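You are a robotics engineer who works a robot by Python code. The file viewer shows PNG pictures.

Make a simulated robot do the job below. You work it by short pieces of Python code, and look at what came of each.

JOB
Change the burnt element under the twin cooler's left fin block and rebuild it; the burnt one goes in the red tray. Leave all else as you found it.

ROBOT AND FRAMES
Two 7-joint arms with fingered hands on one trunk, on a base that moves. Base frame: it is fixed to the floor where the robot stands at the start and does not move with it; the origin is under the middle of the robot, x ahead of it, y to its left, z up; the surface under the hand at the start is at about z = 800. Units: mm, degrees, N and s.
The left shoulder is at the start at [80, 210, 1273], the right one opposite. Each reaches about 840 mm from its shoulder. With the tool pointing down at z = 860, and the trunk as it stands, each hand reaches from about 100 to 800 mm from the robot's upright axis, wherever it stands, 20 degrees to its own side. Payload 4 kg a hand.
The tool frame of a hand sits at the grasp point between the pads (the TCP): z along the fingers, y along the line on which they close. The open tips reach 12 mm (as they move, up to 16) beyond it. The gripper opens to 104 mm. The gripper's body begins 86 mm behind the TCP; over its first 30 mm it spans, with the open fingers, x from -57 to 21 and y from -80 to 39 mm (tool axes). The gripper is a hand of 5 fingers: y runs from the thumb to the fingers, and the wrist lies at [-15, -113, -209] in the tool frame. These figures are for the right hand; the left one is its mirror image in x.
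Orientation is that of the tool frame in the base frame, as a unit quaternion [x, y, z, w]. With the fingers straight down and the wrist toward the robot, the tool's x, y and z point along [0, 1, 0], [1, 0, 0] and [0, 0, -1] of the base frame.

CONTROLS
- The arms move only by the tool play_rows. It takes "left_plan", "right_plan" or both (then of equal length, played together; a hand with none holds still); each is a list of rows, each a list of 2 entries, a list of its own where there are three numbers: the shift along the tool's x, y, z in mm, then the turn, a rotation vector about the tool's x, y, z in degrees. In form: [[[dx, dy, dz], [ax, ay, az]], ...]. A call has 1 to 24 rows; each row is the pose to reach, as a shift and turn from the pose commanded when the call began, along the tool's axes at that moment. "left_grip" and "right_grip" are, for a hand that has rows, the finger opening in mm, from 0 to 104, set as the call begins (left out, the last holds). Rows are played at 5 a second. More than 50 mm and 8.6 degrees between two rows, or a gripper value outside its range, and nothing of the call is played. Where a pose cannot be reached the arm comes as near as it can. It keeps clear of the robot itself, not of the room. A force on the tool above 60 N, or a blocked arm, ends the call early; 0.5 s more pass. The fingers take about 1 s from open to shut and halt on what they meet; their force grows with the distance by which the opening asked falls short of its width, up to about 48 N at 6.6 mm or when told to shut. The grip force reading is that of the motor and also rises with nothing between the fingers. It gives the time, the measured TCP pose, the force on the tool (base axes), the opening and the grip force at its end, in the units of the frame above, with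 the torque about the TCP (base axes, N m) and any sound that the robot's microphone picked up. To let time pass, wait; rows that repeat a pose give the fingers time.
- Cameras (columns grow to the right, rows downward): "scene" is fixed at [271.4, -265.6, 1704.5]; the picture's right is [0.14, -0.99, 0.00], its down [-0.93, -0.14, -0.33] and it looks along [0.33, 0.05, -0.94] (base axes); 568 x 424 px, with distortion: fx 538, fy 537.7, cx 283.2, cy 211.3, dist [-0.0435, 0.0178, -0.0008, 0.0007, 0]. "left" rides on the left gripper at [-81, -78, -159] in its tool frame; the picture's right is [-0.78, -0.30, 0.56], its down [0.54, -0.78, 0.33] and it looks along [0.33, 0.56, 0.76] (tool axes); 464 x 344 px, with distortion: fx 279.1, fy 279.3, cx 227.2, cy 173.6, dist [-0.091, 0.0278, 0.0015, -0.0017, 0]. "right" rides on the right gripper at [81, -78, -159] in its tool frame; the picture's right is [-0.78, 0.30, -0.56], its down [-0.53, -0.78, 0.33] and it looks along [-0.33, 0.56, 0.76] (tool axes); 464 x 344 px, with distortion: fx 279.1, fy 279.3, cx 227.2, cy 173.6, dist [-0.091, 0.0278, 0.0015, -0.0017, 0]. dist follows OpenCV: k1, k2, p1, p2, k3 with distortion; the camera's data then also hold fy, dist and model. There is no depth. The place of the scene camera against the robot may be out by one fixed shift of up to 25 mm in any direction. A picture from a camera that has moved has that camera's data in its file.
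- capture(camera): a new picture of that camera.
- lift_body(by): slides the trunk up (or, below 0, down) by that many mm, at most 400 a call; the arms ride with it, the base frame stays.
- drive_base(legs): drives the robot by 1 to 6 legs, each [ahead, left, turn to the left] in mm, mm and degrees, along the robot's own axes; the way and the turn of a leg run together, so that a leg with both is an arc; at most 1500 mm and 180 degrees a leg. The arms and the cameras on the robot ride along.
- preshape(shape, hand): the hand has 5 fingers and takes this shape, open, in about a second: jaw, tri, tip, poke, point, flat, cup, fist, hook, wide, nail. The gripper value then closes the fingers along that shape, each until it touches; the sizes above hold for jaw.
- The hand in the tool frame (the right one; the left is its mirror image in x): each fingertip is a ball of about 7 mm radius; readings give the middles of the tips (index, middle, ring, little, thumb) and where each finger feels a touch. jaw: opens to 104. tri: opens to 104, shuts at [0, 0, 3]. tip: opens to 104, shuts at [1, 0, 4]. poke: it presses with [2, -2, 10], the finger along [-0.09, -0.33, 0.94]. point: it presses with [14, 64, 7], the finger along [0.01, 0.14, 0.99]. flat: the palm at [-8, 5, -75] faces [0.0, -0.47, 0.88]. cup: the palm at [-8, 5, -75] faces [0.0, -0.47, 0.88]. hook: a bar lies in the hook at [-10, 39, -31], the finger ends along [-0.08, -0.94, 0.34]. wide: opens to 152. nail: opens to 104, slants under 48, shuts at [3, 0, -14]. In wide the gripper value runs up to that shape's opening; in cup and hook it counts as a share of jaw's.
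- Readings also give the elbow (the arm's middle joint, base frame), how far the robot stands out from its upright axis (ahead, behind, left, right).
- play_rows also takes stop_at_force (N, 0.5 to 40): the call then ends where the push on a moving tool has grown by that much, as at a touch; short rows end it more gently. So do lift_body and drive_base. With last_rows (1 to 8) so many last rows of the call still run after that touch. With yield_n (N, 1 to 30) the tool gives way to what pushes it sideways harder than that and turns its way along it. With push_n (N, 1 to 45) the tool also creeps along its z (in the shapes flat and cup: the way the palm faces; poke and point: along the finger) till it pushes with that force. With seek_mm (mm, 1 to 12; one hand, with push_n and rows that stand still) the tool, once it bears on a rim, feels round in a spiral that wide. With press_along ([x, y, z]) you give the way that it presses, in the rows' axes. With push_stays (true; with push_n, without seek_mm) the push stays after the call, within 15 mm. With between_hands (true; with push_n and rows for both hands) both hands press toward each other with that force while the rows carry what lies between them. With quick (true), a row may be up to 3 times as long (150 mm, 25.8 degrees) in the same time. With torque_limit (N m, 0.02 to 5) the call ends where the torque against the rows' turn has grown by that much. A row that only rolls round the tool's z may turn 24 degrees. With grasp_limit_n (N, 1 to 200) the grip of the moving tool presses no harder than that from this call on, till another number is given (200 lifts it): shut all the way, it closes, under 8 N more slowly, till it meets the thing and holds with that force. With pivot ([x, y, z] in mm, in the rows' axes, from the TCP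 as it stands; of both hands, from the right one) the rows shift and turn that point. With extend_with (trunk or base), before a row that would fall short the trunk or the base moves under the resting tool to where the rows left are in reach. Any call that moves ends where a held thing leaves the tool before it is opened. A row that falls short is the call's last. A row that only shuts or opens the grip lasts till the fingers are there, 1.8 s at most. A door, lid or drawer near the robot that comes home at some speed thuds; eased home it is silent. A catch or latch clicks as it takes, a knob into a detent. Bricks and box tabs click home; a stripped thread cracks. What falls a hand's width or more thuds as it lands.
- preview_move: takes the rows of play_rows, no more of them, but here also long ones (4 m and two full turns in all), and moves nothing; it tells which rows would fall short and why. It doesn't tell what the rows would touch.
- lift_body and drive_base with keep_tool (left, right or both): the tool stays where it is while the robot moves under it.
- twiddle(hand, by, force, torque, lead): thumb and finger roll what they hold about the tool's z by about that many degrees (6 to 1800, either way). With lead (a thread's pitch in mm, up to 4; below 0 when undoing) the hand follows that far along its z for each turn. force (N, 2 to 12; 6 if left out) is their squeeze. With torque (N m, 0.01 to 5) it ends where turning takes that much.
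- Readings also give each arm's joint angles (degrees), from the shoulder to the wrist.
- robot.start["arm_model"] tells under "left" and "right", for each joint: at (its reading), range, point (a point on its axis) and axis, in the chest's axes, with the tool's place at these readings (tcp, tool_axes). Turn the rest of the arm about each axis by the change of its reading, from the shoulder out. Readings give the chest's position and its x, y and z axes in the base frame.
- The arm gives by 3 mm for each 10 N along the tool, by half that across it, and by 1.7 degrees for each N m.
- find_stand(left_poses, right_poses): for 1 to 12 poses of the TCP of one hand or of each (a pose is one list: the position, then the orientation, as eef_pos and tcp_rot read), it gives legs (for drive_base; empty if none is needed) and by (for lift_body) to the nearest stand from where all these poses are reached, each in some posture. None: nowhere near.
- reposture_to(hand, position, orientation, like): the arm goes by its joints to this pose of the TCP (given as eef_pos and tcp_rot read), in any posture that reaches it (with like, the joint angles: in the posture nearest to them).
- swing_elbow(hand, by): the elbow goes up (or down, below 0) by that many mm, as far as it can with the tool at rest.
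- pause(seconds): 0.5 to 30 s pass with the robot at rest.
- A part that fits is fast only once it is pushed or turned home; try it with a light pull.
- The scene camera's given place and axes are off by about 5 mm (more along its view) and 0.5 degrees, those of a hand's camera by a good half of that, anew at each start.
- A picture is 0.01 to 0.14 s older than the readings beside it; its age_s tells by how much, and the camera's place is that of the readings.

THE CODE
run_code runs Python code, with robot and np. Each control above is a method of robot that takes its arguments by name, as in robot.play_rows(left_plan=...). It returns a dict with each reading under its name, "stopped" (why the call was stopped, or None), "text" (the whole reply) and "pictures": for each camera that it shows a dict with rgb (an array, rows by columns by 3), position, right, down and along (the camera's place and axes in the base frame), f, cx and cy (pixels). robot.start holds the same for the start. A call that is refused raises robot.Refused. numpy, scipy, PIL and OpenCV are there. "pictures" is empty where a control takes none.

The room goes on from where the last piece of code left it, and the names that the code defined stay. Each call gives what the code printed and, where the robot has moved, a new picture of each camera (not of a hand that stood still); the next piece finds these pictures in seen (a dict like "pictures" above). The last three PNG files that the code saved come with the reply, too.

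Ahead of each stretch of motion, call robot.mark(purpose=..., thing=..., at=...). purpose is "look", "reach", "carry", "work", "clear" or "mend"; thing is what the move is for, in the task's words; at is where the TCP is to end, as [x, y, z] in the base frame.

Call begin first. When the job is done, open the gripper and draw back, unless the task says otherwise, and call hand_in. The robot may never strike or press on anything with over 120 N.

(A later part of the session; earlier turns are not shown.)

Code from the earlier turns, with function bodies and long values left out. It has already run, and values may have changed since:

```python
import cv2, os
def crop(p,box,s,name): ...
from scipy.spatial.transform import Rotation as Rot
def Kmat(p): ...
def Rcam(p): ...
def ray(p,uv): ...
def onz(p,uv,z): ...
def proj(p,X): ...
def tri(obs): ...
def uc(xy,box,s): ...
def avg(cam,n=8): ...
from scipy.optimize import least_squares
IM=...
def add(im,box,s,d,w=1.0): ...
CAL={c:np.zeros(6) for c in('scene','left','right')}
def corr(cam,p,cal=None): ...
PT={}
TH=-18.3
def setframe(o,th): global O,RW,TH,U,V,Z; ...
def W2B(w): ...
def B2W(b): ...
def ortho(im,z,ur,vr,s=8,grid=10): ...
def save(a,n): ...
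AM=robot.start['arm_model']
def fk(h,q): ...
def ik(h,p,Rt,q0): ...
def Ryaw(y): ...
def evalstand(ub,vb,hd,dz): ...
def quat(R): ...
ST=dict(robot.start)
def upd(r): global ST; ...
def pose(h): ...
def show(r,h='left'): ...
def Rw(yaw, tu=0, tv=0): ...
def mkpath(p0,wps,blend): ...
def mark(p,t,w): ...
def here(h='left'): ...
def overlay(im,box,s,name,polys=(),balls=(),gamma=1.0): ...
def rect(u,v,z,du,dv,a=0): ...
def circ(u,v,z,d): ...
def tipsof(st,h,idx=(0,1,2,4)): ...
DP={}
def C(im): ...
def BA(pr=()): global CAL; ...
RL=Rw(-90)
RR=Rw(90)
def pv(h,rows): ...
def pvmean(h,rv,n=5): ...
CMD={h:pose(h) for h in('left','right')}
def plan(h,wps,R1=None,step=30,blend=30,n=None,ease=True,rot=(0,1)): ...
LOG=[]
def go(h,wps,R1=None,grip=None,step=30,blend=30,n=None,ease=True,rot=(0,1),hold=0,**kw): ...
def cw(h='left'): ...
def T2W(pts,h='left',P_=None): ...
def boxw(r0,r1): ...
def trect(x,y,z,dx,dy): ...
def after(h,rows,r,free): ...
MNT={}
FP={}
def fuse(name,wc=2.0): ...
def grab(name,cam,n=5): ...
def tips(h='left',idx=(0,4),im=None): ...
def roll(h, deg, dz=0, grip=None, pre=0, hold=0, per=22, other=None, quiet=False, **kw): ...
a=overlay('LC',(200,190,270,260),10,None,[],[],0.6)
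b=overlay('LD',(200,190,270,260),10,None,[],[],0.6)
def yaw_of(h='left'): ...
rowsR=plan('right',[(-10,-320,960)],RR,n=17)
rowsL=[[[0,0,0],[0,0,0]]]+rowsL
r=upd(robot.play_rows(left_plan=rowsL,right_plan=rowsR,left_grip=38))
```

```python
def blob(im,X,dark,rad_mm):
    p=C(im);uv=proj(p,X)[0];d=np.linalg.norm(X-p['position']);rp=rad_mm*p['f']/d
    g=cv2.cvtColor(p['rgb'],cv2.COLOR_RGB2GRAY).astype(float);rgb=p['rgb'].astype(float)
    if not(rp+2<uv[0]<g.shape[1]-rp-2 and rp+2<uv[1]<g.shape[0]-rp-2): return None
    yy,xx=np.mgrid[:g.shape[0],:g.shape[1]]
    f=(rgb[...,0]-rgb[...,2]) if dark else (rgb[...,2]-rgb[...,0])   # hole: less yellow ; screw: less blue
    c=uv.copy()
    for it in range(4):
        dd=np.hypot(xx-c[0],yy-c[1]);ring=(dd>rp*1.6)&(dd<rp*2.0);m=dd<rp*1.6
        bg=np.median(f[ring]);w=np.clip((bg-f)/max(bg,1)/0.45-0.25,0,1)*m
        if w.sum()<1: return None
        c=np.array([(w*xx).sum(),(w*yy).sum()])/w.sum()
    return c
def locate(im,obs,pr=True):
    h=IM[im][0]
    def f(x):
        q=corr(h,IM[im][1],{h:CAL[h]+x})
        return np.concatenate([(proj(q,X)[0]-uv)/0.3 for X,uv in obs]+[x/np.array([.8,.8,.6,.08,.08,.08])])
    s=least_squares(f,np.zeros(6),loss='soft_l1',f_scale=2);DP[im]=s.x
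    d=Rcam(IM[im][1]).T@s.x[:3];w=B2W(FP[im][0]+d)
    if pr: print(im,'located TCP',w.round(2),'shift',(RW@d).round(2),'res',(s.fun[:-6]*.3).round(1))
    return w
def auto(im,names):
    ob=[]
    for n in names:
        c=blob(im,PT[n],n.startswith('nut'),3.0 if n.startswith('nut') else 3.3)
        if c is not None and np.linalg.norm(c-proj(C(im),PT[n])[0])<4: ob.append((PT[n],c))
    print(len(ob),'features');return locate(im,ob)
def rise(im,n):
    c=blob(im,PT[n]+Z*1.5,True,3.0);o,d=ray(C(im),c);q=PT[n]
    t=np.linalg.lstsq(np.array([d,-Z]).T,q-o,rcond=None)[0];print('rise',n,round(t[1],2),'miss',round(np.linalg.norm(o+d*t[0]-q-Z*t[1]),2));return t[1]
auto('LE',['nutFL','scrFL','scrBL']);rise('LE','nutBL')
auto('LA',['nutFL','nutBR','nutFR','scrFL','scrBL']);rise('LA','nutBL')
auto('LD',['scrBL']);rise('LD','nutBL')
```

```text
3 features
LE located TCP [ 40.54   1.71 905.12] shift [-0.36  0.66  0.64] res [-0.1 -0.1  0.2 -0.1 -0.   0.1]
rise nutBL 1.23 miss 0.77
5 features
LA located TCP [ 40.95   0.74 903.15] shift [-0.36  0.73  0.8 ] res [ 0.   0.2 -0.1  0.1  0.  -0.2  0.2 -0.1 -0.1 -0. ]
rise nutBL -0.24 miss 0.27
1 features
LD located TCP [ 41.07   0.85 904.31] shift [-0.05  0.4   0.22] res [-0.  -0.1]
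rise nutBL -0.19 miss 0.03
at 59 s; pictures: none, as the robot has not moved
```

```python
CMD['left']=(W2B([40.6,1.4,904.8]),CMD['left'][1])
def spin(h,yaw1,w1=None,grip=None,pre=0,hold=0,per=20,**kw):
    # roll about the tool's z to an absolute yaw (deg, about the cooler); shift in u,v is made in the first row, z along the way
    p0,R0=CMD[h];deg=yaw1-YAW[h];w0=B2W(p0);w1=w0 if w1 is None else np.array(w1,float)
    n=max(1,int(np.ceil(abs(deg)/per)))
    rows=[]
    for i in range(-pre+1,n+1):
        f=max(i,0)/n;w=np.array([w1[0],w1[1],w0[2]+(w1[2]-w0[2])*f])
        rows.append([[float(x) for x in R0.T@(W2B(w)-p0)],[0,0,-deg*f]])
    rows+=[rows[-1]]*hold
    a={h+'_plan':rows}
    if grip is not None: a[h+'_grip']=grip
    r=upd(robot.play_rows(**a,**kw));show(r,h);LOG.append(r['text'])
    after(h,rows,r,r['stopped'] is None and not any(k in kw for k in('push_n','yield_n')))
    y=yaw_of(h);YAW[h]=y+360*round((YAW[h]+deg*(1 if r['stopped'] is None else .5)-y)/360);return r
YAW={'left':-150.,'right':90.}
def show(r,h='left'):
    p,R=pose(h);y=R[:,1]
    tilt=RW@R[:,2];mf=r.get(h+'_mean force')
    print(h,'W',B2W(p).round(1),'yaw',round((np.degrees(np.arctan2(y[1],y[0]))-TH+180)%360-180,1),'tilt',np.degrees(tilt[:2]).round(1),'F',(RW@np.array(ST[h+'_wrist_force'])).round(1),'' if mf is None else 'Fm %s'%(RW@np.array(mf)).round(1),'T',(RW@np.array(ST[h+'_ft_torque'])).round(2),'gap',ST[h+'_finger_gap'],'gf',ST[h+'_grasp_force'],'t',ST['time_s'])
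    known=('time_s','left_','right_','trunk','robot x','stands','chest','left joints allow','right joints allow')
    for l in r['text'].split('\n'):
        if not l.startswith(known) or 'touch' in l: print('   |',l)
NB=np.array([41.1,0.3])
r=spin('left',-150,(*NB,904.8),grip=0,grasp_limit_n=6)
r=spin('left',100,(*NB,905.6));print(ST['left_joint angles'])
r=spin('left',-140,grip=36,pre=1);print(ST['left_joint angles'])
LF=grab('LF','left');auto('LF',['nutFL','scrFL','scrBL']);rise('LF','nutBL')
overlay('LF',(170,130,370,310),6,'a.png',[circ(*B2W(PT['nutBL']),26),circ(*B2W(PT['nutFL']),26),circ(*B2W(PT['nutBR']),26)],tips(),0.7)
```

```text
left W [ 39.5   0.1 902.9] yaw -150.1 tilt [0.1 0.1] F [-0.4 -0.3 -0.7]  T [ 0.01 -0.01 -0.04] gap 21.7 gf 0.3 t 59.4
   | left_touch: [[1.5, 13.3, 4.7], -, -, -, [-0.9, -14.0, 3.0]]
   meas-cmd [-1.63 -0.18 -1.9 ] [ 0.07 -0.15 -0.07] cmd [ 41.1   0.3 904.8]
left W [ 40.2   0.8 904.3] yaw -46.3 tilt [ 0.4 -0. ] F [ 1.4 -0.6  0.3]  T [-0.03  0.02  0.  ] gap 20.0 gf 6.0 t 61.2
   | left_touch: [[0.1, 12.7, 4.2], -, -, -, [0.4, -12.2, 3.7]]
   | left hand out of reach, approached as far as the arm can: row 6 (row 6: the arm would meet the robot's body; short by 0.0 mm and 12.0 degrees)
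   meas-cmd [-0.91  0.49 -1.3 ] [   0.52   -0.18 -146.28] cmd [ 41.1   0.3 905.6]
[-70.9, 93.7, 111.6, 104.6, -47.4, -66.5, -96.3]
left W [ 39.1  -1.4 903.9] yaw 173.7 tilt [0.2 0.6] F [ 0.  -0.1  0.2]  T [ 0.02 -0.   -0.02] gap 36.1 gf 0.0 t 65.9
   | left hand out of reach, approached as far as the arm can: row 9 (row 9: joint 3, 7 at its end (1 is at the shoulder); short by 1.0 mm and 20.0 degrees)
   meas-cmd [-1.97 -1.67 -1.7 ] [  0.63   0.07 -46.26] cmd [ 41.1   0.3 905.6]
[-38.4, 98.9, 146.5, 42.2, -138.5, -100.5, -172.8]
0 features
LF located TCP [ 40.64  -0.25 904.81] shift [0. 0. 0.] res []
rise nutBL 2.85 miss 1.41
at 66 s; pictures: scene, left, a.png
```

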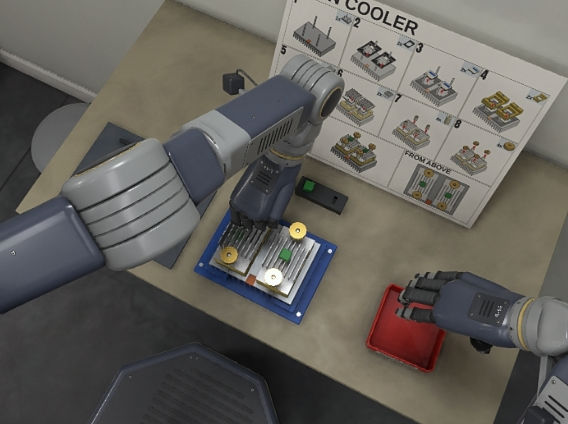

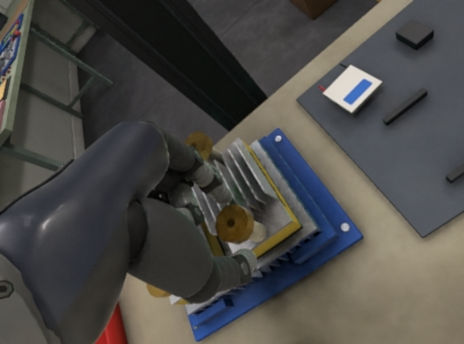

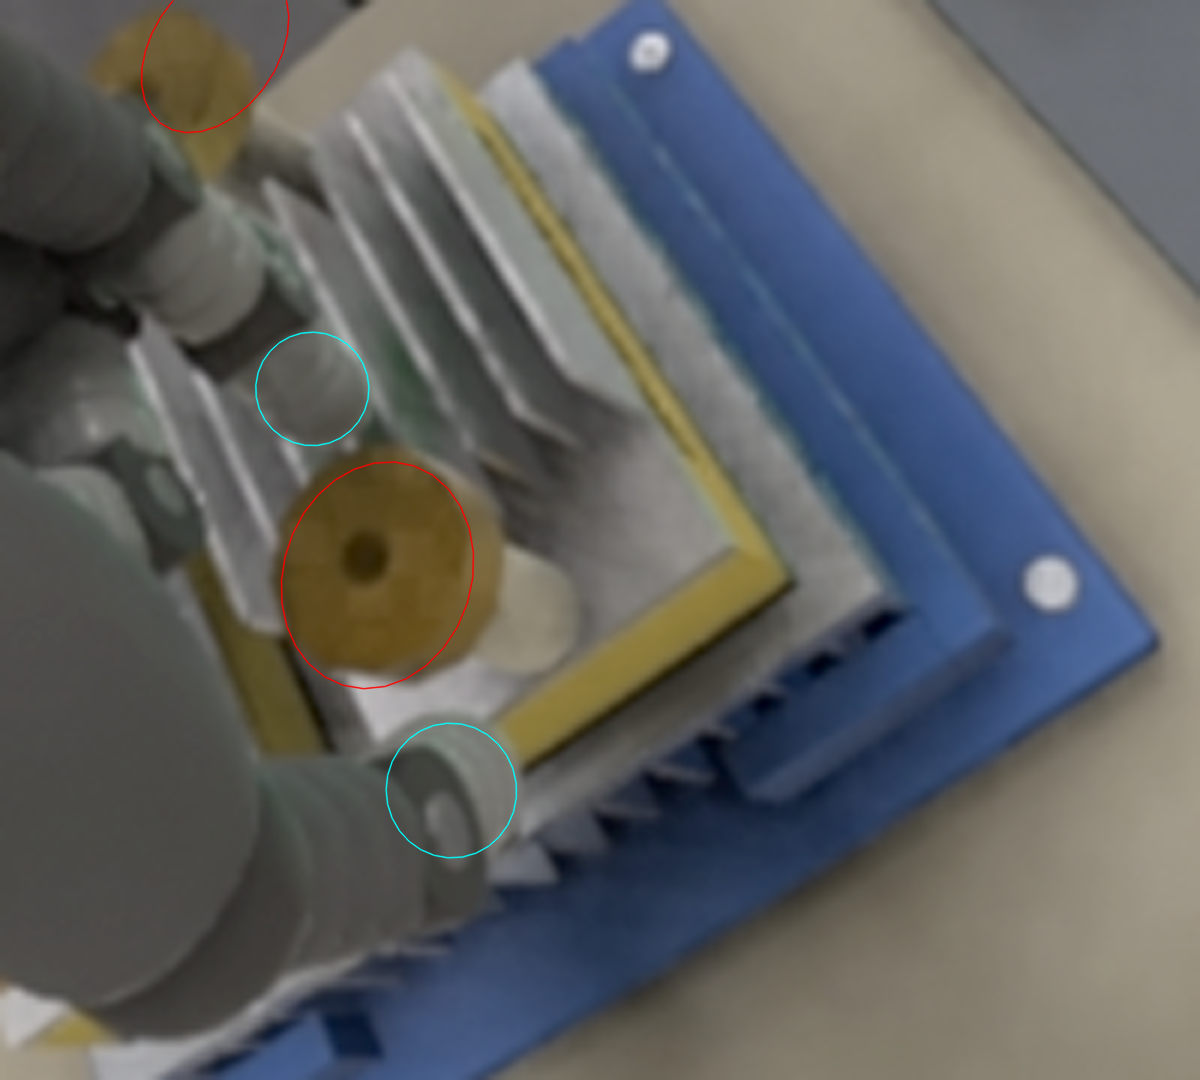

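```python
def chest(): return np.array(ST['chest position']),np.array(ST['chest axes']).T
cp,cR=chest();print(cR.round(3))
q=np.array(ST['left_joint angles'])
for Rx in (cR,cR.T):
    p,R,pts=fk('left',q);print((Rx@p+cp).round(1),ST['left_eef_pos'],(Rx@pts[3]+cp).round(0),ST['left_elbow'])
```

```text
[[ 0.95   0.314  0.002]
 [-0.314  0.95  -0.002]
 [-0.003  0.002  1.   ]]
[ 556.8 -174.2  904.9] [557.9, -176.0, 903.9] [ 424. -107. 1260.] [424.4, -105.8, 1261.6]
[560.  106.3 907. ] [557.9, -176.0, 903.9] [ 411.   82. 1262.] [424.4, -105.8, 1261.6]
at 66 s; pictures: none, as the robot has not moved
```

```python
def swivel(h,pts):
    s=pts[1];w=pts[5];e=pts[3];a=(w-s)/np.linalg.norm(w-s)
    dn=-Z+a*a[2];dn/=np.linalg.norm(dn);out=np.cross(a,dn)
    if (out[1]<0)==(h=='left'): out=-out
    v=e-s;return np.degrees(np.arctan2(v@out,v@dn))
def ikpsi(h,w,R,psi,q0):
    cp,cR=chest();p=cR.T@(W2B(w)-cp);Rt=cR.T@R
    def f(q):
        pp,RR,pts=fk(h,q);d=(swivel(h,pts)-psi+180)%360-180
        return np.concatenate([pp-p,Rot.from_matrix(RR@Rt.T).as_rotvec()*300,[d*2]])
    s=least_squares(f,q0);rg=np.array(AM[h]['range'],float)
    m=np.minimum(s.x-rg[:,0],rg[:,1]-s.x)
    return s.x,np.linalg.norm(s.fun),m.min(),int(m.argmin())+1,B2W(cR@fk(h,s.x)[2][3]+cp)
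for qq in ([-8.0,27.9,-10.5,95.8,41.4,-105.1,-54.7],[-73.2,67.5,72.7,63.3,-99.0,-101.6,98.8],[-47.5,81.4,94.7,55.4,-71.8,-115.5,-157.1],[-70.9,93.7,111.6,104.6,-47.4,-66.5,-96.3],ST['left_joint angles']):
    print(round(swivel('left',fk('left',qq)[2])),end=' ')
print()
for u in (41,-41):
  print('u',u)
  for psi in (-60,-30,0,30,60,80,100,120,140):
    q0=np.array([-8.0,27.9,-10.5,95.8,41.4,-105.1,-54.7])
    for ps in np.linspace(0,psi,5): q0=ikpsi('left',(u,0,905),Rw(-90),ps,q0)[0]
    out={}
    for ys in (range(-90,-211,-30),range(-90,151,30)):
        q=q0
        for y in ys:
            q,e,m,j,el=ikpsi('left',(u,0,905),Rw(y),psi,q);out[y]='%4d(%d)'%(m,j) if e<1 else '   x   '
    print('%4d'%psi,' '.join(out[y] for y in sorted(out)))
print('    ',' '.join('%7d'%y for y in sorted(out)))
```

```text
5 -64 -90 -107 -146 
u 41
 -60  -28(7)  -13(6)  -12(6)   -7(6)    2(6)   17(6)   25(1)   16(1)   16(1)   23(1)   10(6)   -3(6)  -11(6)
 -30  -20(7)  -20(6)  -17(6)  -10(6)    0(6)   13(6)   26(6)   27(1)   23(6)    9(6)   -4(6)  -15(6)  -19(6)
   0  -23(6)  -19(6)  -13(6)   -3(6)    8(6)   18(6)   23(6)   18(6)    7(6)   -5(6)  -16(6)  -22(6)  -23(6)
  30  -19(6)  -13(6)   -2(6)   10(6)   23(6)   31(6)   28(6)   14(6)   -1(6)  -14(6)  -21(6)  -22(6)  -23(7)
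  60  -11(6)   -2(6)   10(6)   27(6)   43(6)   47(4)   39(6)   19(6)    1(6)  -10(6)  -15(6)  -15(6)  -30(7)
  80   -4(6)    4(6)   19(6)   38(6)   49(2)   47(4)   40(4)   27(6)    9(6)   -1(6)   -6(6)   -8(7)  -31(7)
 100    2(6)   10(6)   27(6)   33(5)   35(2)   35(2)   35(2)   35(2)   20(6)    9(6)    3(6)   -9(7)  -30(7)
 120    7(6)   16(6)   14(5)   12(5)   23(2)   21(2)   20(2)   20(2)   22(2)   21(6)    9(7)   -6(7)  -26(7)
 140    5(7)    5(5)   -4(5)  -10(5)  -11(5)    9(2)    7(2)    8(2)   10(3)    9(3)    7(3)   -2(7)  -21(7)
u -41
 -60  -37(7)  -19(6)  -18(6)  -13(6)   -2(6)   15(6)    5(1)   -4(1)   -2(1)    6(1)    8(6)   -6(6)  -15(6)
 -30  -29(6)  -30(6)  -25(6)  -17(6)   -4(6)   10(6)    9(1)    2(1)    8(1)    3(6)  -10(6)  -22(6)  -29(6)
   0  -34(6)  -28(6)  -19(6)   -7(6)    4(6)   15(6)   20(6)   12(6)   -1(6)  -14(6)  -26(6)  -33(6)  -34(6)
  30  -26(6)  -16(6)   -3(6)   10(6)   22(6)   28(6)   22(6)    5(6)  -11(6)  -24(6)  -31(6)  -31(6)  -43(7)
  60  -11(6)    0(6)   15(6)   31(6)   42(4)   30(4)   26(4)    9(6)   -8(6)  -18(6)  -21(6)  -25(7)  -51(7)
  80    0(6)   11(6)   27(6)   45(6)   42(4)   30(4)   26(4)   17(6)    0(6)   -7(6)   -9(6)  -28(7)  -51(7)
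 100    9(6)   21(6)   35(5)   35(2)   35(2)   30(4)   26(4)   27(6)   13(6)    5(6)   -7(7)  -27(7)  -47(7)
 120   18(6)   22(5)   16(5)   17(5)   20(2)   19(2)   19(2)   19(2)   20(2)    9(7)   -6(7)  -22(7)  -41(7)
 140    8(3)    4(5)   -4(5)  -10(5)  -10(5)  -45(5)  -53(5)  -76(5)  -99(5) -119(5) -136(5) -151(5) -164(5)
        -210    -180    -150    -120     -90     -60     -30       0      30      60      90     120     150
at 66 s; pictures: none, as the robot has not moved
```

```python
def sync(h='left',axes=True):
    pm,Rm=pose(h);R=CMD[h][1]
    A=pv(h,[[[0,0,0],[0,0,0]]]);B=pv(h,[[[0,0,0],[0,0,180]]]);Cc=pv(h,[[[0,0,0],[180,0,0]]])
    if axes:
        ex=(pv(h,[[[400,0,0],[0,0,0]]])-A).mean(0);ey=(pv(h,[[[0,400,0],[0,0,0]]])-A).mean(0)
        M=np.array([ex,ey,np.cross(ex,ey)/400]).T;u,s,vt=np.linalg.svd(M);R=u@vt
    a=((A+B)/2).mean(0)@R;c=((A+Cc)/2).mean(0)@R
    p=R@np.array([a[0],(a[1]+c[1])/2,c[2]])
    old=CMD[h][0];CMD[h]=(p,R)
    print('sync',h,B2W(p).round(2),'yaw',round(yaw_of(h),2),'tilt',np.degrees((RW@R[:,2])[:2]).round(2),'vs tracked',(RW@(p-old)).round(2),'vs meas',(RW@(p-pm)).round(2))
sync('left');sync('right')
```

```text
sync left [ 41.46  -0.57 905.01] yaw 173.97 tilt [0.19 0.44] vs tracked [ 0.36 -0.87 -0.59] vs meas [2.33 0.79 1.11]
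sync right [ -10.59 -319.05  959.96] yaw 90.0 tilt [ 0.14 -0.14] vs tracked [-0.59  0.95 -0.04] vs meas [-1.04  0.27  0.16]
at 66 s; pictures: scene
```

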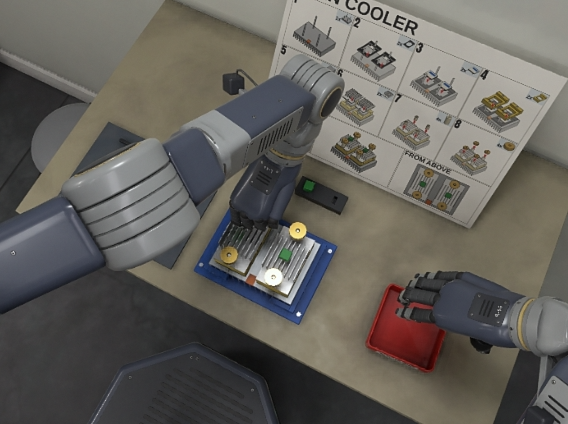

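```python
class Short(Exception): pass
def chk(r):
    if 'out of reach' in r['text'] or 'falls short' in r['text']: raise Short('fell short')
def psi(h='left'):
    q=ST[h+'_joint angles'];print('   psi',round(swivel(h,fk(h,q)[2])),q,'elbow',B2W(ST[h+'_elbow']).round(0),'chest z',ST['chest position'][2])
_go=go;_spin=spin
def go(*a,**k):
    r=_go(*a,**k);chk(r);return r
def spin(h,yaw1,*a,**k):
    deg=yaw1-YAW[h];n=int(np.ceil(abs(deg)/20))
    if n>1:
        t=robot.preview_move(**{h+'_plan':[[[0,0,0],[0,0,-deg*(i+1)/n]] for i in range(n)]})['text']
        if not t.startswith('every row'): print(t);raise Short('preview')
    r=_spin(h,yaw1,*a,**k);chk(r);psi(h);return r
YAW['left']=-186.
mark('work','back nut: unscrew',(*NB,906))
r=go('left',[(*NB,905.3)],Rw(-186),grip=0,n=1,hold=1,grasp_limit_n=6)
r=spin('left',-70,(*NB,905.7))
r=upd(robot.swing_elbow(hand='left',by=-300));show(r);psi()
```

```text
left W [ 42.3  -2.5 904.9] yaw 174.4 tilt [-0.2  0.5] F [ 0.7  0.2 -0.4]  T [ 0.01  0.   -0.01] gap 22.0 gf 2.4 t 66.9
   | left_touch: [[-1.7, 12.3, 4.5], -, -, -, [-0.4, -12.3, 3.3]]
   meas-cmd [ 1.16 -2.82 -0.4 ] [0.47 0.21 0.41] cmd [ 41.1   0.3 905.3]
left W [ 41.1   0.1 905.2] yaw -69.6 tilt [ 0.  -0.4] F [ 0.9 -0.8 -0.1]  T [ 0.04 -0.02 -0.03] gap 20.4 gf 6.3 t 68.6
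   | left_touch: [[-0.3, 11.7, 4.7], -, -, -, [0.0, -13.7, 3.4]]
   meas-cmd [-0.05 -0.17 -0.5 ] [-0.36 -0.01  0.37] cmd [ 41.1   0.3 905.7]
   psi -110 [-60.4, 95.6, 113.6, 96.3, -56.4, -79.2, -115.7] elbow [-200.  -55. 1236.] chest z 1200.4
left W [ 39.8   0.7 906.1] yaw -70.1 tilt [-0.1 -0. ] F [2.2 0.3 0.7]  T [ 0.02 -0.   -0.04] gap 20.4 gf 6.3 t 71.2
   | left_touch: [[-0.1, 12.3, 3.8], -, -, -, [0.2, -12.9, 2.7]]
   psi -20 [-43.8, 33.7, 37.3, 96.2, 13.1, -105.2, -56.7] elbow [-229.   99.  940.] chest z 1199.4
at 71 s; pictures: scene, left
```

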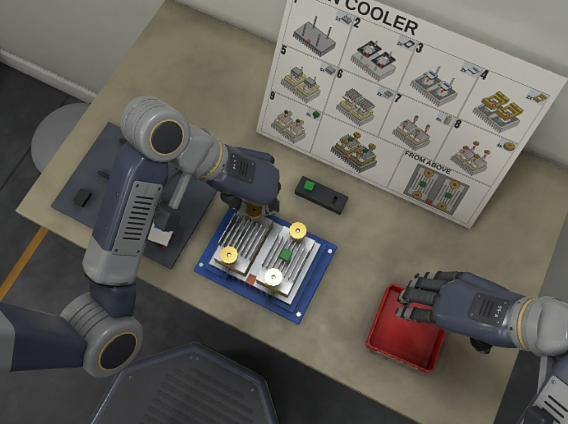

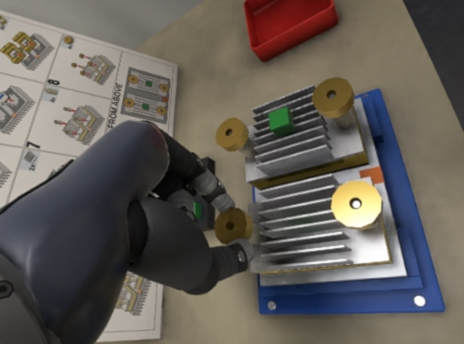

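```python
r=upd(robot.swing_elbow(hand='left',by=-40));show(r);psi()
r=spin('left',-125,grip=36,pre=1)
LG=grab('LG','left');auto('LG',['nutFL','scrFL','scrBL','nutFR']);rise('LG','nutBL')
```

```text
left W [ 40.    0.7 906.1] yaw -70.1 tilt [-0.1 -0. ] F [ 1.2  0.3 -0.5]  T [-0.04 -0.03 -0.03] gap 20.3 gf 6.0 t 71.8
   | left_touch: [[-0.2, 12.5, 3.9], -, -, -, [-0.1, -12.7, 3.1]]
   | left hand out of reach, approached as far as the arm can: row 1
   psi -16 [-38.9, 32.0, 30.4, 96.2, 16.7, -104.5, -53.5] elbow [-227.  113.  936.] chest z 1199.3
left W [ 40.7   0.3 905.6] yaw -125.2 tilt [0.2 0.3] F [-0.1 -0.   0.6]  T [ 0.03  0.   -0.03] gap 36.5 gf 0.0 t 74.1
   meas-cmd [-0.43  0.02 -0.1 ] [ 0.32 -0.16 -0.2 ] cmd [ 41.1   0.3 905.7]
   psi 13 [-6.5, 46.9, -17.1, 68.4, 53.8, -115.4, -84.5] elbow [-130.  195.  979.] chest z 1198.9
4 features
LG located TCP [ 41.18   0.84 905.86] shift [0.09 0.44 0.4 ] res [-0.   0.1  0.2 -0.2 -0.1  0.1 -0.   0. ]
rise nutBL 1.53 miss 0.19
at 74 s; pictures: scene, left
```

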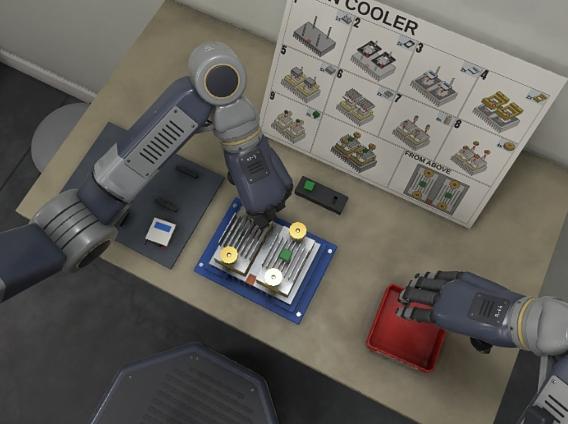

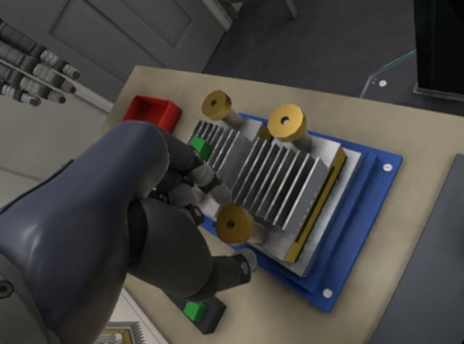

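```python
r=upd(robot.swing_elbow(hand='left',by=180));show(r);psi()
TURN={'B':595.}
zc=lambda k:903.4+TURN[k]/360*1.0+0.3
r=spin('left',-160,(*NB,zc('B')))
r=go('left',[cw()],grip=0,n=1,hold=1,grasp_limit_n=6)
TURN['B']+=180;r=spin('left',20,(*NB,zc('B')))
r=spin('left',-160,grip=36,pre=1)
LH=grab('LH','left');auto('LH',['nutFL','scrFL','scrBL','nutFR']);rise('LH','nutBL')
```

```text
left W [ 39.9   0.2 905.2] yaw -124.9 tilt [0.1 0.2] F [0.1 0.6 0.3]  T [-0.03  0.01  0.01] gap 36.5 gf 0.0 t 76.4
   psi 91 [18.5, 82.3, -96.4, 68.6, 122.0, -73.6, -82.6] elbow [ -58.  327. 1162.] chest z 1198.0
left W [ 40.5   1.  906. ] yaw -159.9 tilt [ 0.1 -0.2] F [-0.   0.6  0. ]  T [-0.03 -0.01 -0.01] gap 36.5 gf 0.1 t 77.3
   meas-cmd [-0.56  0.71  0.65] [-0.15 -0.05  0.11] cmd [ 41.1   0.3 905.4]
   psi 93 [4.5, 83.0, -96.2, 51.2, 122.2, -95.9, -114.3] elbow [ -40.  256. 1167.] chest z 1198.4
left W [ 40.6  -0.  906. ] yaw -160.1 tilt [-0.2 -0.1] F [-2.  -0.4 -0.7] Fm [-0.8 -0.2  0.3] T [ 0.    0.   -0.01] gap 19.0 gf 6.5 t 79.0
   | left_touch: [[0.0, 11.9, 4.2], -, -, -, [0.3, -13.2, 3.1]]
   meas-cmd [-0.52 -0.33  0.65] [-0.05  0.15 -0.05] cmd [ 41.1   0.3 905.4]
left W [ 41.2   1.8 906.5] yaw 19.8 tilt [0.4 0.1] F [1.8 0.4 0. ]  T [ 0.01 -0.04 -0.05] gap 20.0 gf 6.1 t 82.0
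   | left_touch: [[0.1, 10.7, 4.3], -, -, -, [-1.4, -14.4, 3.1]]
   meas-cmd [0.13 1.47 0.65] [ 0.06 -0.41 -0.22] cmd [ 41.1   0.3 905.9]
   psi 100 [6.2, 88.9, -106.4, 99.2, 52.0, -90.5, 117.9] elbow [ -37.  265. 1198.] chest z 1197.5
left W [ 40.3   0.7 905.1] yaw -160.1 tilt [-0.3 -0.4] F [-0.9  0.3  0.2]  T [ 0.   -0.01 -0.01] gap 35.3 gf 0.1 t 85.8
   meas-cmd [-0.78  0.43 -0.75] [-0.36  0.3  -0.05] cmd [ 41.1   0.3 905.9]
   psi 91 [4.5, 82.4, -94.9, 50.8, 121.3, -96.6, -114.4] elbow [ -41.  255. 1160.] chest z 1197.6
3 features
LH located TCP [ 41.34   0.16 906.21] shift [ 0.38 -0.43  0.59] res [-0.2  0.1  0.1 -0.2 -0.   0.1]
rise nutBL 2.03 miss 0.72
at 86 s; pictures: scene, left
```

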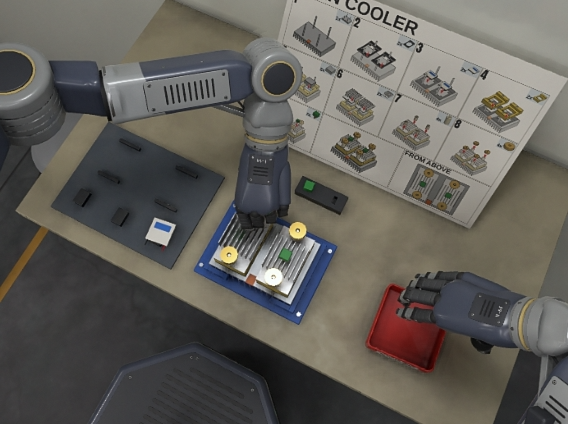

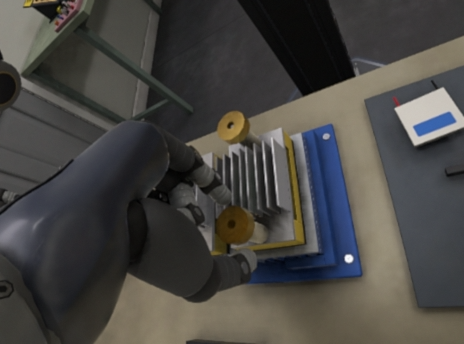

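```python
NP={'B':np.array([41.1,0.3]),'F':np.array([-41.0,-0.1])}
FE={'B':['nutFL','scrFL','scrBL','nutFR','nutBR','scrFR','scrBR'],'F':['nutFR','nutBR','scrFL','scrBL','scrFR','scrBR']}
NN={'B':'nutBL','F':'nutFL'}
cnt=[0]
def snap(cam='left',n=4):
    cnt[0]+=1;k=cam[0].upper()+'_%d'%cnt[0];grab(k,cam,n);return k
def undo(k,y1=30,extra=2.5):
    r=go('left',[cw()],grip=0,n=1,hold=1,grasp_limit_n=6)
    TURN[k]+=y1-YAW['left'];r=spin('left',y1,(*NP[k],zc(k)+extra),hold=2)
    im=snap();auto(im,FE[k]);z=rise(im,NN[k]);fz=r['left_mean force'][2]
    print('== turns %.2f rise %.2f Fz %.2f'%(TURN[k]/360,z,fz));return z,fz,im
def back(k,y0=-170): return spin('left',y0,(*NP[k],zc(k)),grip=35,pre=1)
z,fz,im=undo('B')
overlay(im,(170,130,370,310),5,'a.png',[circ(*B2W(PT['nutBL']),26),circ(*B2W(PT['nutFL']),26),circ(*B2W(PT['nutBR']),26)],tips(),0.7)
```

```text
left W [ 39.8   0.9 904.6] yaw -160.1 tilt [-0.1 -0.3] F [-1.4 -0.6  0. ] Fm [-0.7 -0.5  0.2] T [-0.03 -0.   -0.02] gap 18.1 gf 6.0 t 87.2
   | left_touch: [[0.1, 12.0, 3.6], -, -, -, [-0.2, -13.5, 3.1]]
   meas-cmd [-1.25  0.58 -1.25] [-0.31  0.15 -0.05] cmd [ 41.1   0.3 905.9]
left W [ 40.2   1.  907.1] yaw 30.1 tilt [ 0.1 -0. ] F [ 1.2 -0.8 -3. ] Fm [ 0.5  1.1 -2.9] T [ 0.01 -0.04 -0.02] gap 18.0 gf 6.4 t 90.3
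   | left_touch: [[-0.5, 12.3, 4.2], -, -, -, [-0.3, -13.4, 2.7]]
   meas-cmd [-0.87  0.71 -1.78] [-0.04 -0.11  0.1 ] cmd [ 41.1   0.3 908.9]
   psi 98 [3.2, 87.3, -104.1, 95.1, 54.9, -97.0, 124.4] elbow [ -35.  250. 1187.] chest z 1196.9
1 features
L_1 located TCP [ 41.11   0.36 908.24] shift [-0.09  0.08 -0.01] res [-0.  0.]
rise nutBL 0.53 miss 0.57
== turns 2.68 rise 0.53 Fz -2.93
at 90 s; pictures: scene, left, a.png
```

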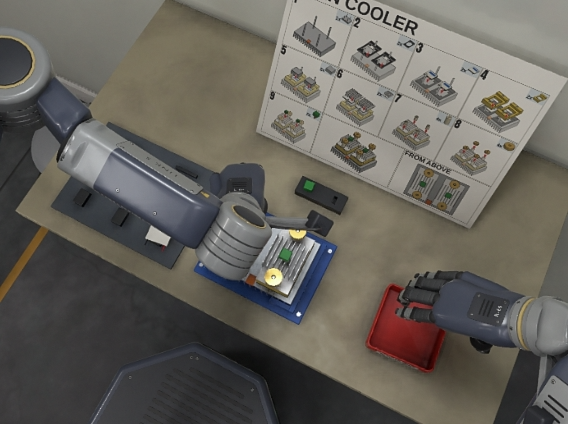

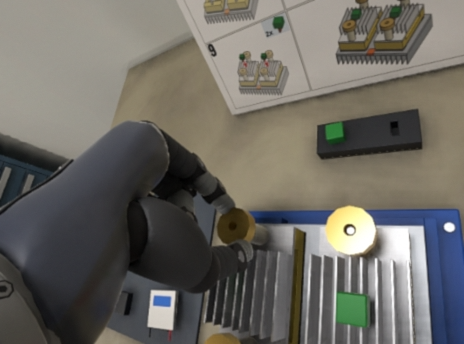

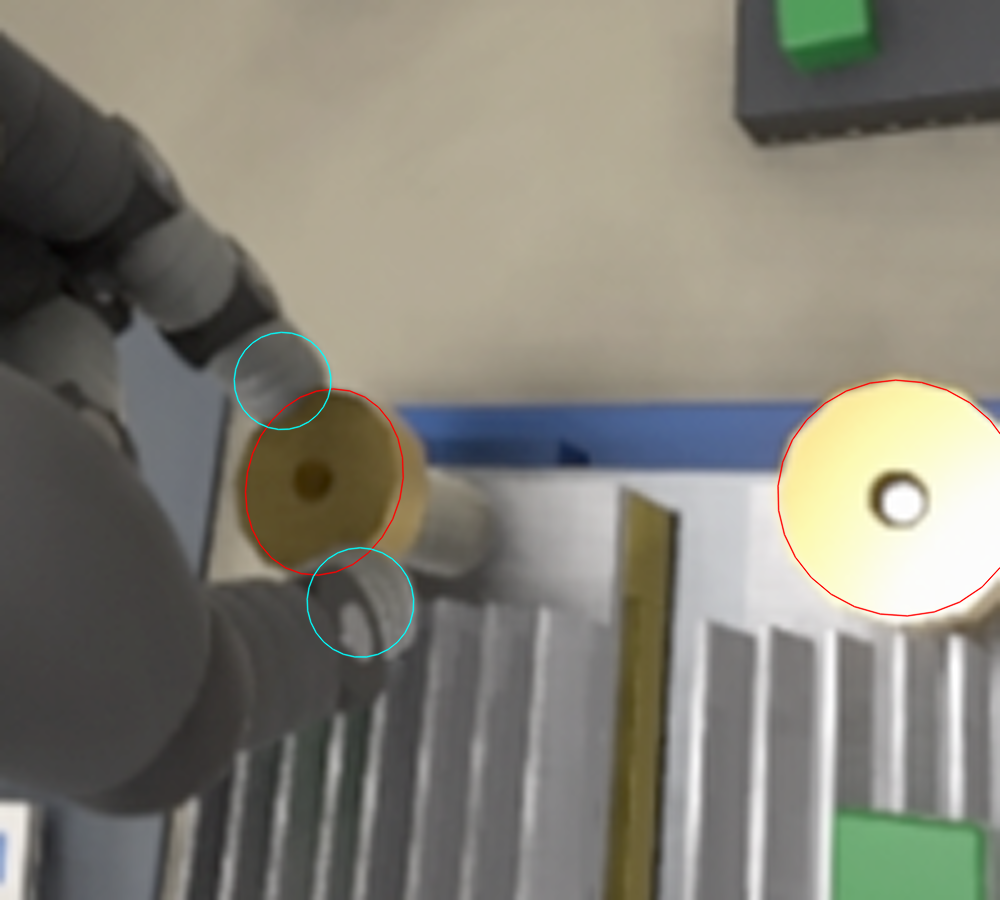

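```python
import io,contextlib
def undo_loop(k,nmax):
    for i in range(nmax):
        buf=io.StringIO()
        try:
            with contextlib.redirect_stdout(buf):
                back(k);im0=snap();auto(im0,FE[k]);z0=rise(im0,NN[k]);t0=TURN[k]
                z,fz,im=undo(k)
        except Exception as e:
            print(buf.getvalue());raise
        heard=[l for l in buf.getvalue().split('\n') if 'heard' in l or 'stopped' in l]
        print('at %.2f turns rise %.2f; now %.2f turns Fz %.2f'%(t0/360,z0,TURN[k]/360,fz),ST['left_finger_gap'],heard,end='');psi()
        if fz>-1.3 or any('stopped' in l for l in heard): print(buf.getvalue()[-900:]);break
    return im
im=undo_loop('B',4)
overlay(im,(170,130,370,310),5,'a.png',[circ(*B2W(PT['nutBL']),26),circ(*B2W(PT['nutFL']),26),circ(*B2W(PT['nutBR']),26)],tips(),0.7)
```

```text
at 2.68 turns rise 2.70; now 3.24 turns Fz -1.37 21.0 []   psi 101 [2.3, 89.9, -106.6, 95.2, 57.4, -94.8, 126.0] elbow [ -37.  246. 1203.] chest z 1198.0
at 3.24 turns rise 2.77; now 3.79 turns Fz -1.97 18.7 []   psi 99 [3.0, 88.2, -104.9, 95.2, 55.9, -96.2, 124.9] elbow [ -36.  249. 1194.] chest z 1199.5
left W [ 40.8   1.2 907. ] yaw -169.9 tilt [-0.3  0. ] F [ 0.6  0.2 -0.7]  T [-0.01  0.03  0.  ] gap 32.8 gf 0.1 t 111.2
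   meas-cmd [-0.31  0.9  -0.49] [0.02 0.26 0.05] cmd [ 41.1   0.3 907.5]
   psi 92 [0.3, 82.5, -95.3, 46.6, 119.1, -101.8, -122.8] elbow [ -36.  234. 1163.] chest z 1201.2
5 features
L_6 located TCP [ 41.75   2.18 909.53] shift [0.9  1.38 2.43] res [ 0.5  1.1  0.4 -0.1  0.4 -0.6 -1.3 -0.3 -1.1  0.4]
rise nutBL 4.74 miss 0.34
left W [ 41.3   0.2 907.7] yaw -169.8 tilt [-0.4  0.1] F [-0.8 -0.9  0.3] Fm [-0.7 -0.3 -0. ] T [-0.01  0.01 -0.01] gap 20.5 gf 6.4 t 112.3
   | left_touch: [[-0.6, 13.8, 4.1], -, -, -, [-0.4, -13.4, 2.5]]
   meas-cmd [ 0.24 -0.08  0.21] [0.08 0.35 0.21] cmd [ 41.1   0.3 907.5]
left W [ 40.6   0.2 910.2] yaw 29.9 tilt [-0.1  0. ] F [-0.3 -0.   0. ] Fm [-0.2  1.2 -0.6] T [ 0.01  0.01 -0.02] gap 19.1 gf 5.5 t 115.5
   | left_touch: [[0.6, 12.0, 4.3], -, -, -, [0.3, -13.4, 3.3]]
   meas-cmd [-0.49 -0.11 -0.35] [ 0.04  0.11 -0.07] cmd [ 41.1   0.3 910.5]
   psi 99 [2.7, 88.9, -104.9, 95.0, 56.7, -96.1, 124.7] elbow [ -35.  245. 1195.] chest z 1196.4
1 features
L_7 located TCP [ 41.03  -0.4  910.48] shift [-0.16 -0.24 -0.08] res [0. 0.]

Traceback (most recent call last):
  File "code42", line 9, in undo_loop
    z,fz,im=undo(k)
            ~~~~^^^
  File "code41", line 11, in undo
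    im=snap();auto(im,FE[k]);z=rise(im,NN[k]);fz=r['left_mean force'][2]
                               ~~~~^^^^^^^^^^
  File "code33", line 31, in rise
    c=blob(im,PT[n]+Z*1.5,True,3.0);o,d=ray(C(im),c);q=PT[n]
                                        ~~~^^^^^^^^^
  File "code2", line 8, in ray
    q=cv2.undistortPointsIter(np.array([[uv]],float),Kmat(p),np.array(p['dist']),None,None,(3,50,1e-9))[0,0]
      ~~~~~~~~~~~~~~~~~~~~~~~^^^^^^^^^^^^^^^^^^^^^^^^^^^^^^^^^^^^^^^^^^^^^^^^^^^^^^^^^^^^^^^^^^^^^^^^^^
cv2.error: OpenCV(4.12.0) /io/opencv/modules/calib3d/src/undistort.dispatch.cpp:538: error: (-215:Assertion failed) npoints >= 0 && src.isContinuous() && (depth == CV_32F || depth == CV_64F) in function 'undistortPoints'
at 116 s; pictures: scene
```

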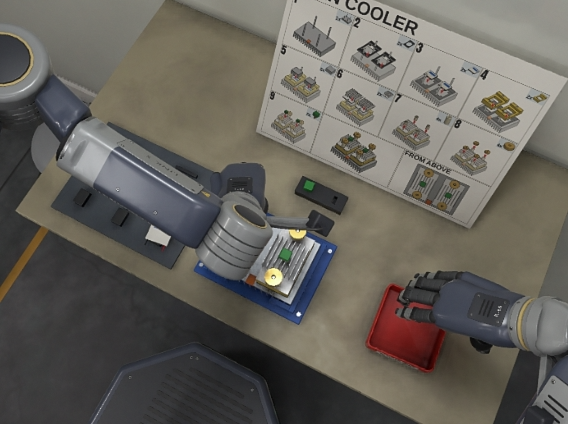

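```python
a=overlay('L_7',(200,190,280,260),8,None,[circ(*B2W(PT['nutBL']),26)],[],0.6)
r=go('left',[cw()+[0,0,3]],n=2,hold=2)
im=snap()
b=overlay(im,(200,190,280,260),8,None,[circ(*B2W(PT['nutBL']),26)],[],0.6)
save(np.hstack([a,b]),'a.png')
```

```text
left W [ 40.9  -0.3 912.5] yaw 29.8 tilt [-0.1  0. ] F [-0.3  0.1 -0.1] Fm [ 0.1  1.  -0.4] T [ 0.01 -0.03 -0.02] gap 19.1 gf 5.6 t 116.4
   | left_touch: [[0.0, 11.6, 3.7], -, -, -, [0.2, -13.1, 3.3]]
   meas-cmd [-0.21 -0.65 -1.05] [ 0.04  0.11 -0.23] cmd [ 41.1   0.3 913.5]
at 116 s; pictures: scene, a.png
```

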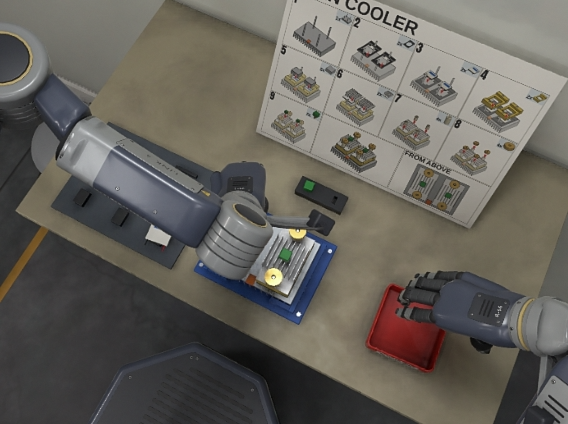

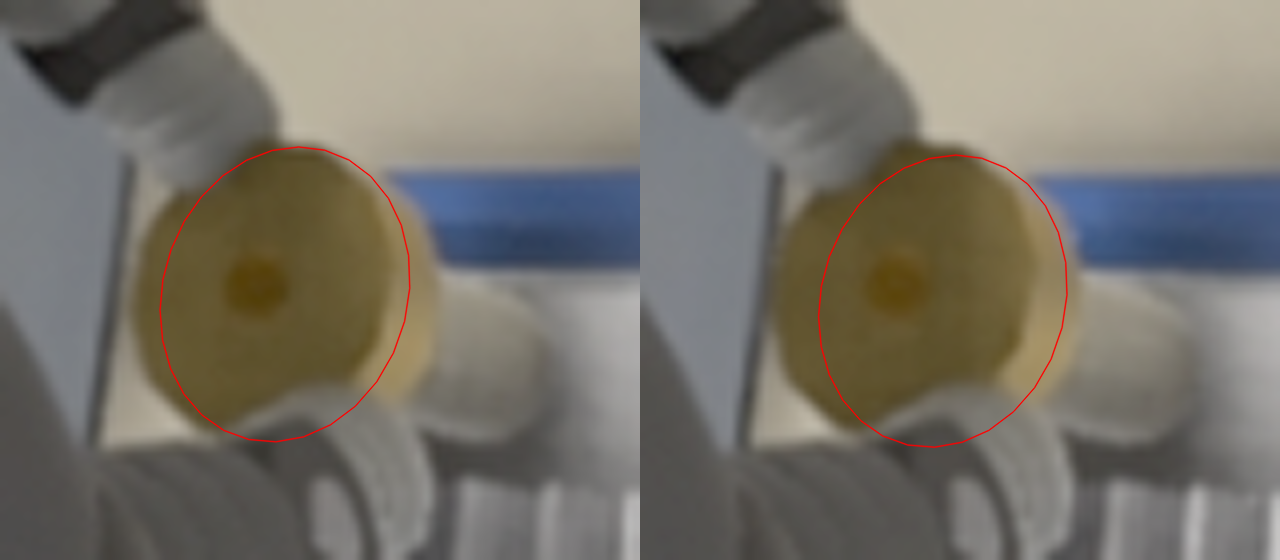

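```python
def toolray(h,uv):
    t,Rm=MNT[h];p=dict(IM['L_7' if h=='left' else 'R1'][1]);p['position']=t;p['right'],p['down'],p['along']=Rm
    return corr(h,p)
def intool(h,uv,axis,val):
    o,d=ray(toolray(h,None),uv);return o+d*(val-o[axis])/d[axis]
uv=uc((258,285),(200,190),8)
for z in (0,1,2,3): print(intool('left',uv,2,z).round(2))
for k,(a,b) in {'ped3 BR':((302,499),(283,685)),'ped3 FR':((256,571),(289,783)),'ped2 BR':((530,613),(567,660)),'ped2 FR':((482,690),(581,768)),'ped2 BL':((482,589),(493,663)),'ped2 FL':((431,664),(511,772)),'rail far-back R':((604,229),(339,281)),'rail near-back R':((945,392),(752,184)),'rail near-front R':((821,596),(823,452))}.items():
    X,e=tri([(C('S0'),uc(a,(40,110),6)),(C('L0'),uc(b,(230,150),5))]);print(k,B2W(X).round(1),e)
save(np.hstack([ortho('S0',811,(-100,100),(90,350),2.9,20),ortho('L0',811,(-100,100),(90,350),2.9,20)]),'a.png')
save(ortho('LD',811,(-100,100),(90,350),3.5,20),'b.png')
```

```text
[-1.15 -1.33  0.  ]
[-0.65 -0.84  1.  ]
[-0.14 -0.36  2.  ]
[0.37 0.13 3.  ]
ped3 BR [-39.5 291.3 812.6] [array([ 0.12, -0.01]), array([-0.11,  0.09])]
ped3 FR [-65.  291.4 812.9] [array([-0.45, -0.03]), array([ 0.45, -0.29])]
ped2 BR [-38.9 210.9 815.2] [array([ 0.09, -0.04]), array([-0.06,  0.13])]
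ped2 FR [-64.7 212.7 810.6] [array([-0.1 ,  0.03]), array([ 0.07, -0.11])]
ped2 BL [-37.4 233.  803.2] [array([-0.12,  0.05]), array([ 0.08, -0.14])]
ped2 FL [-64.8 230.8 809.6] [array([-0.17,  0.04]), array([ 0.14, -0.18])]
rail far-back R [ 75.6 259.2 811.8] [array([-0.1 ,  0.29]), array([-0.13, -0.35])]
rail near-back R [ 77.1 140.2 811.2] [array([-0.06,  0.15]), array([-0.07, -0.2 ])]
rail near-front R [  4.9 140.  810.9] [array([-0.1 ,  0.11]), array([ 0.  , -0.21])]
at 116 s; pictures: a.png, b.png
```

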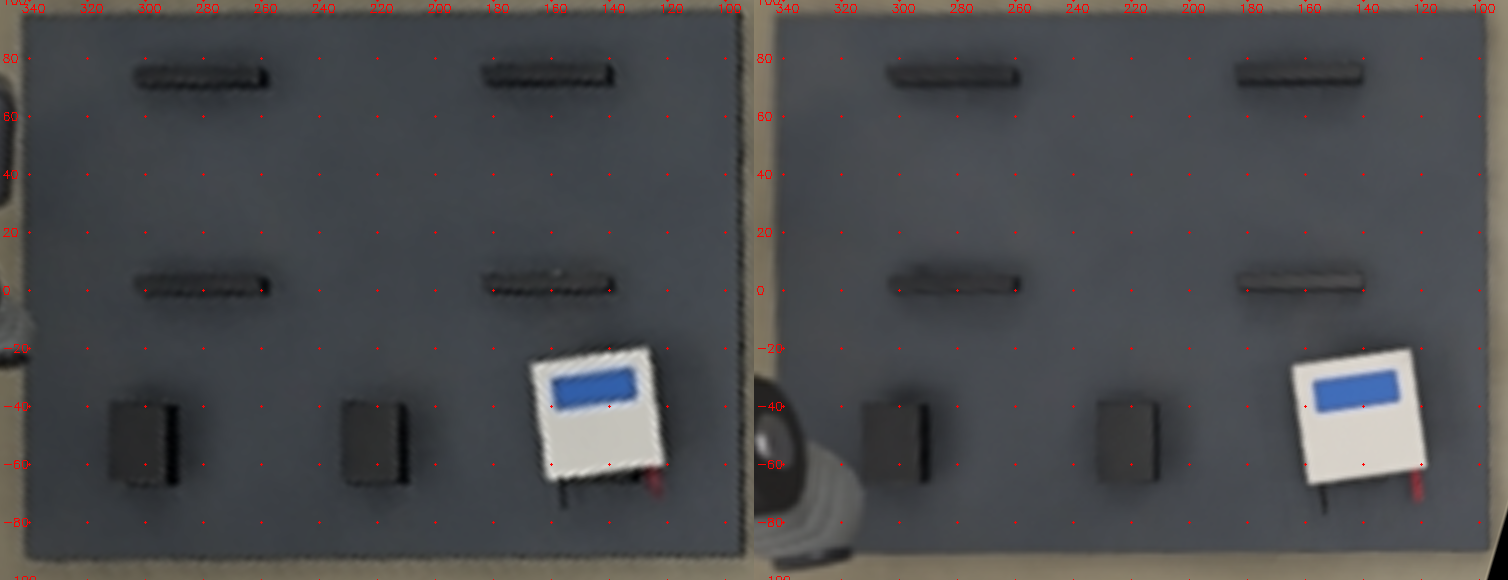

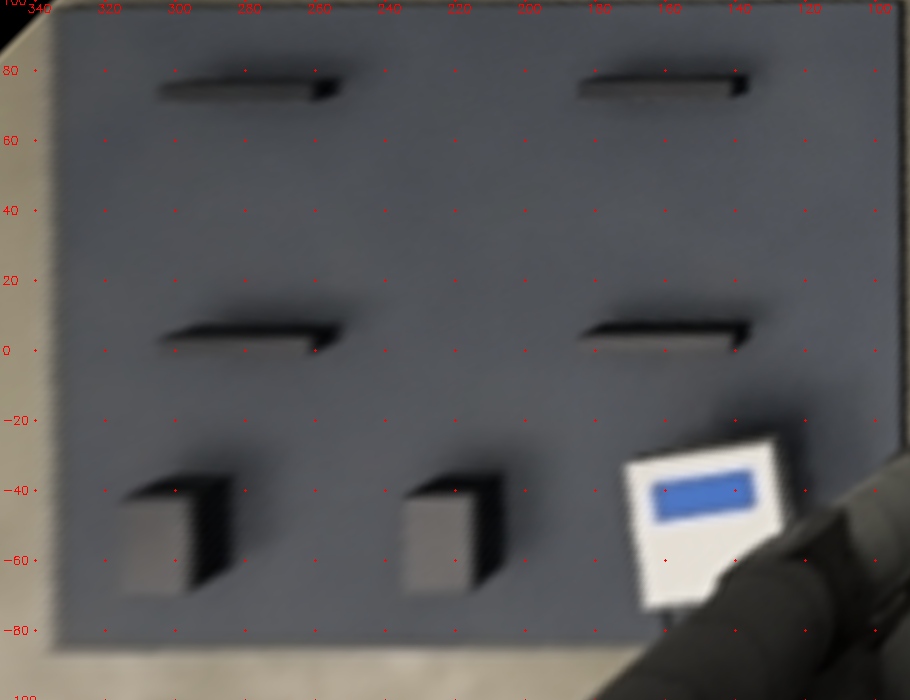

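```python
mark('carry','back nut to the mat',(-52,301.5,826))
wp=[(41.1,0.3,945),(-45,285,925),(-52,301.5,836)]
print(robot.preview_move(left_plan=plan('left',wp,RL,blend=[15,60],n=24,rot=(0.03,0.95)))['text'][:200])
r=go('left',wp,RL,blend=[15,60],n=24,rot=(0.03,0.95));YAW['left']=-90.;psi()
im=snap()
overlay(im,(150,110,380,320),5,'a.png',[rect(-52,301.5,814,27,20),rect(-52,221.5,814,27,20)],[],0.6)
```

```text
every row is in reach
left fingertips at the last pose, as now bent (base frame): [[563.0, 124.0, 832.0], [577.0, 139.0, 895.0], [594.0, 137.0, 901.0], [605.0, 134.0, 906.0], [574.0, 158.0, 833.0]]
left W [-50.9 302.7 835.6] yaw -90.0 tilt [0.1 0. ] F [ 0.3  0.2 -0.6]  T [ 0.   -0.03  0.  ] gap 19.0 gf 6.0 t 122.7
   | left_touch: [[0.2, 11.7, 3.8], -, -, -, [0.5, -12.5, 3.2]]
   meas-cmd [ 1.06  1.2  -0.4 ] [ 0.02 -0.11  0.01] cmd [-52.  301.5 836. ]
   psi 95 [81.1, 78.2, -110.3, 91.7, 116.5, -65.8, -90.7] elbow [-307.  506. 1142.] chest z 1195.7
at 123 s; pictures: scene, left, a.png
```

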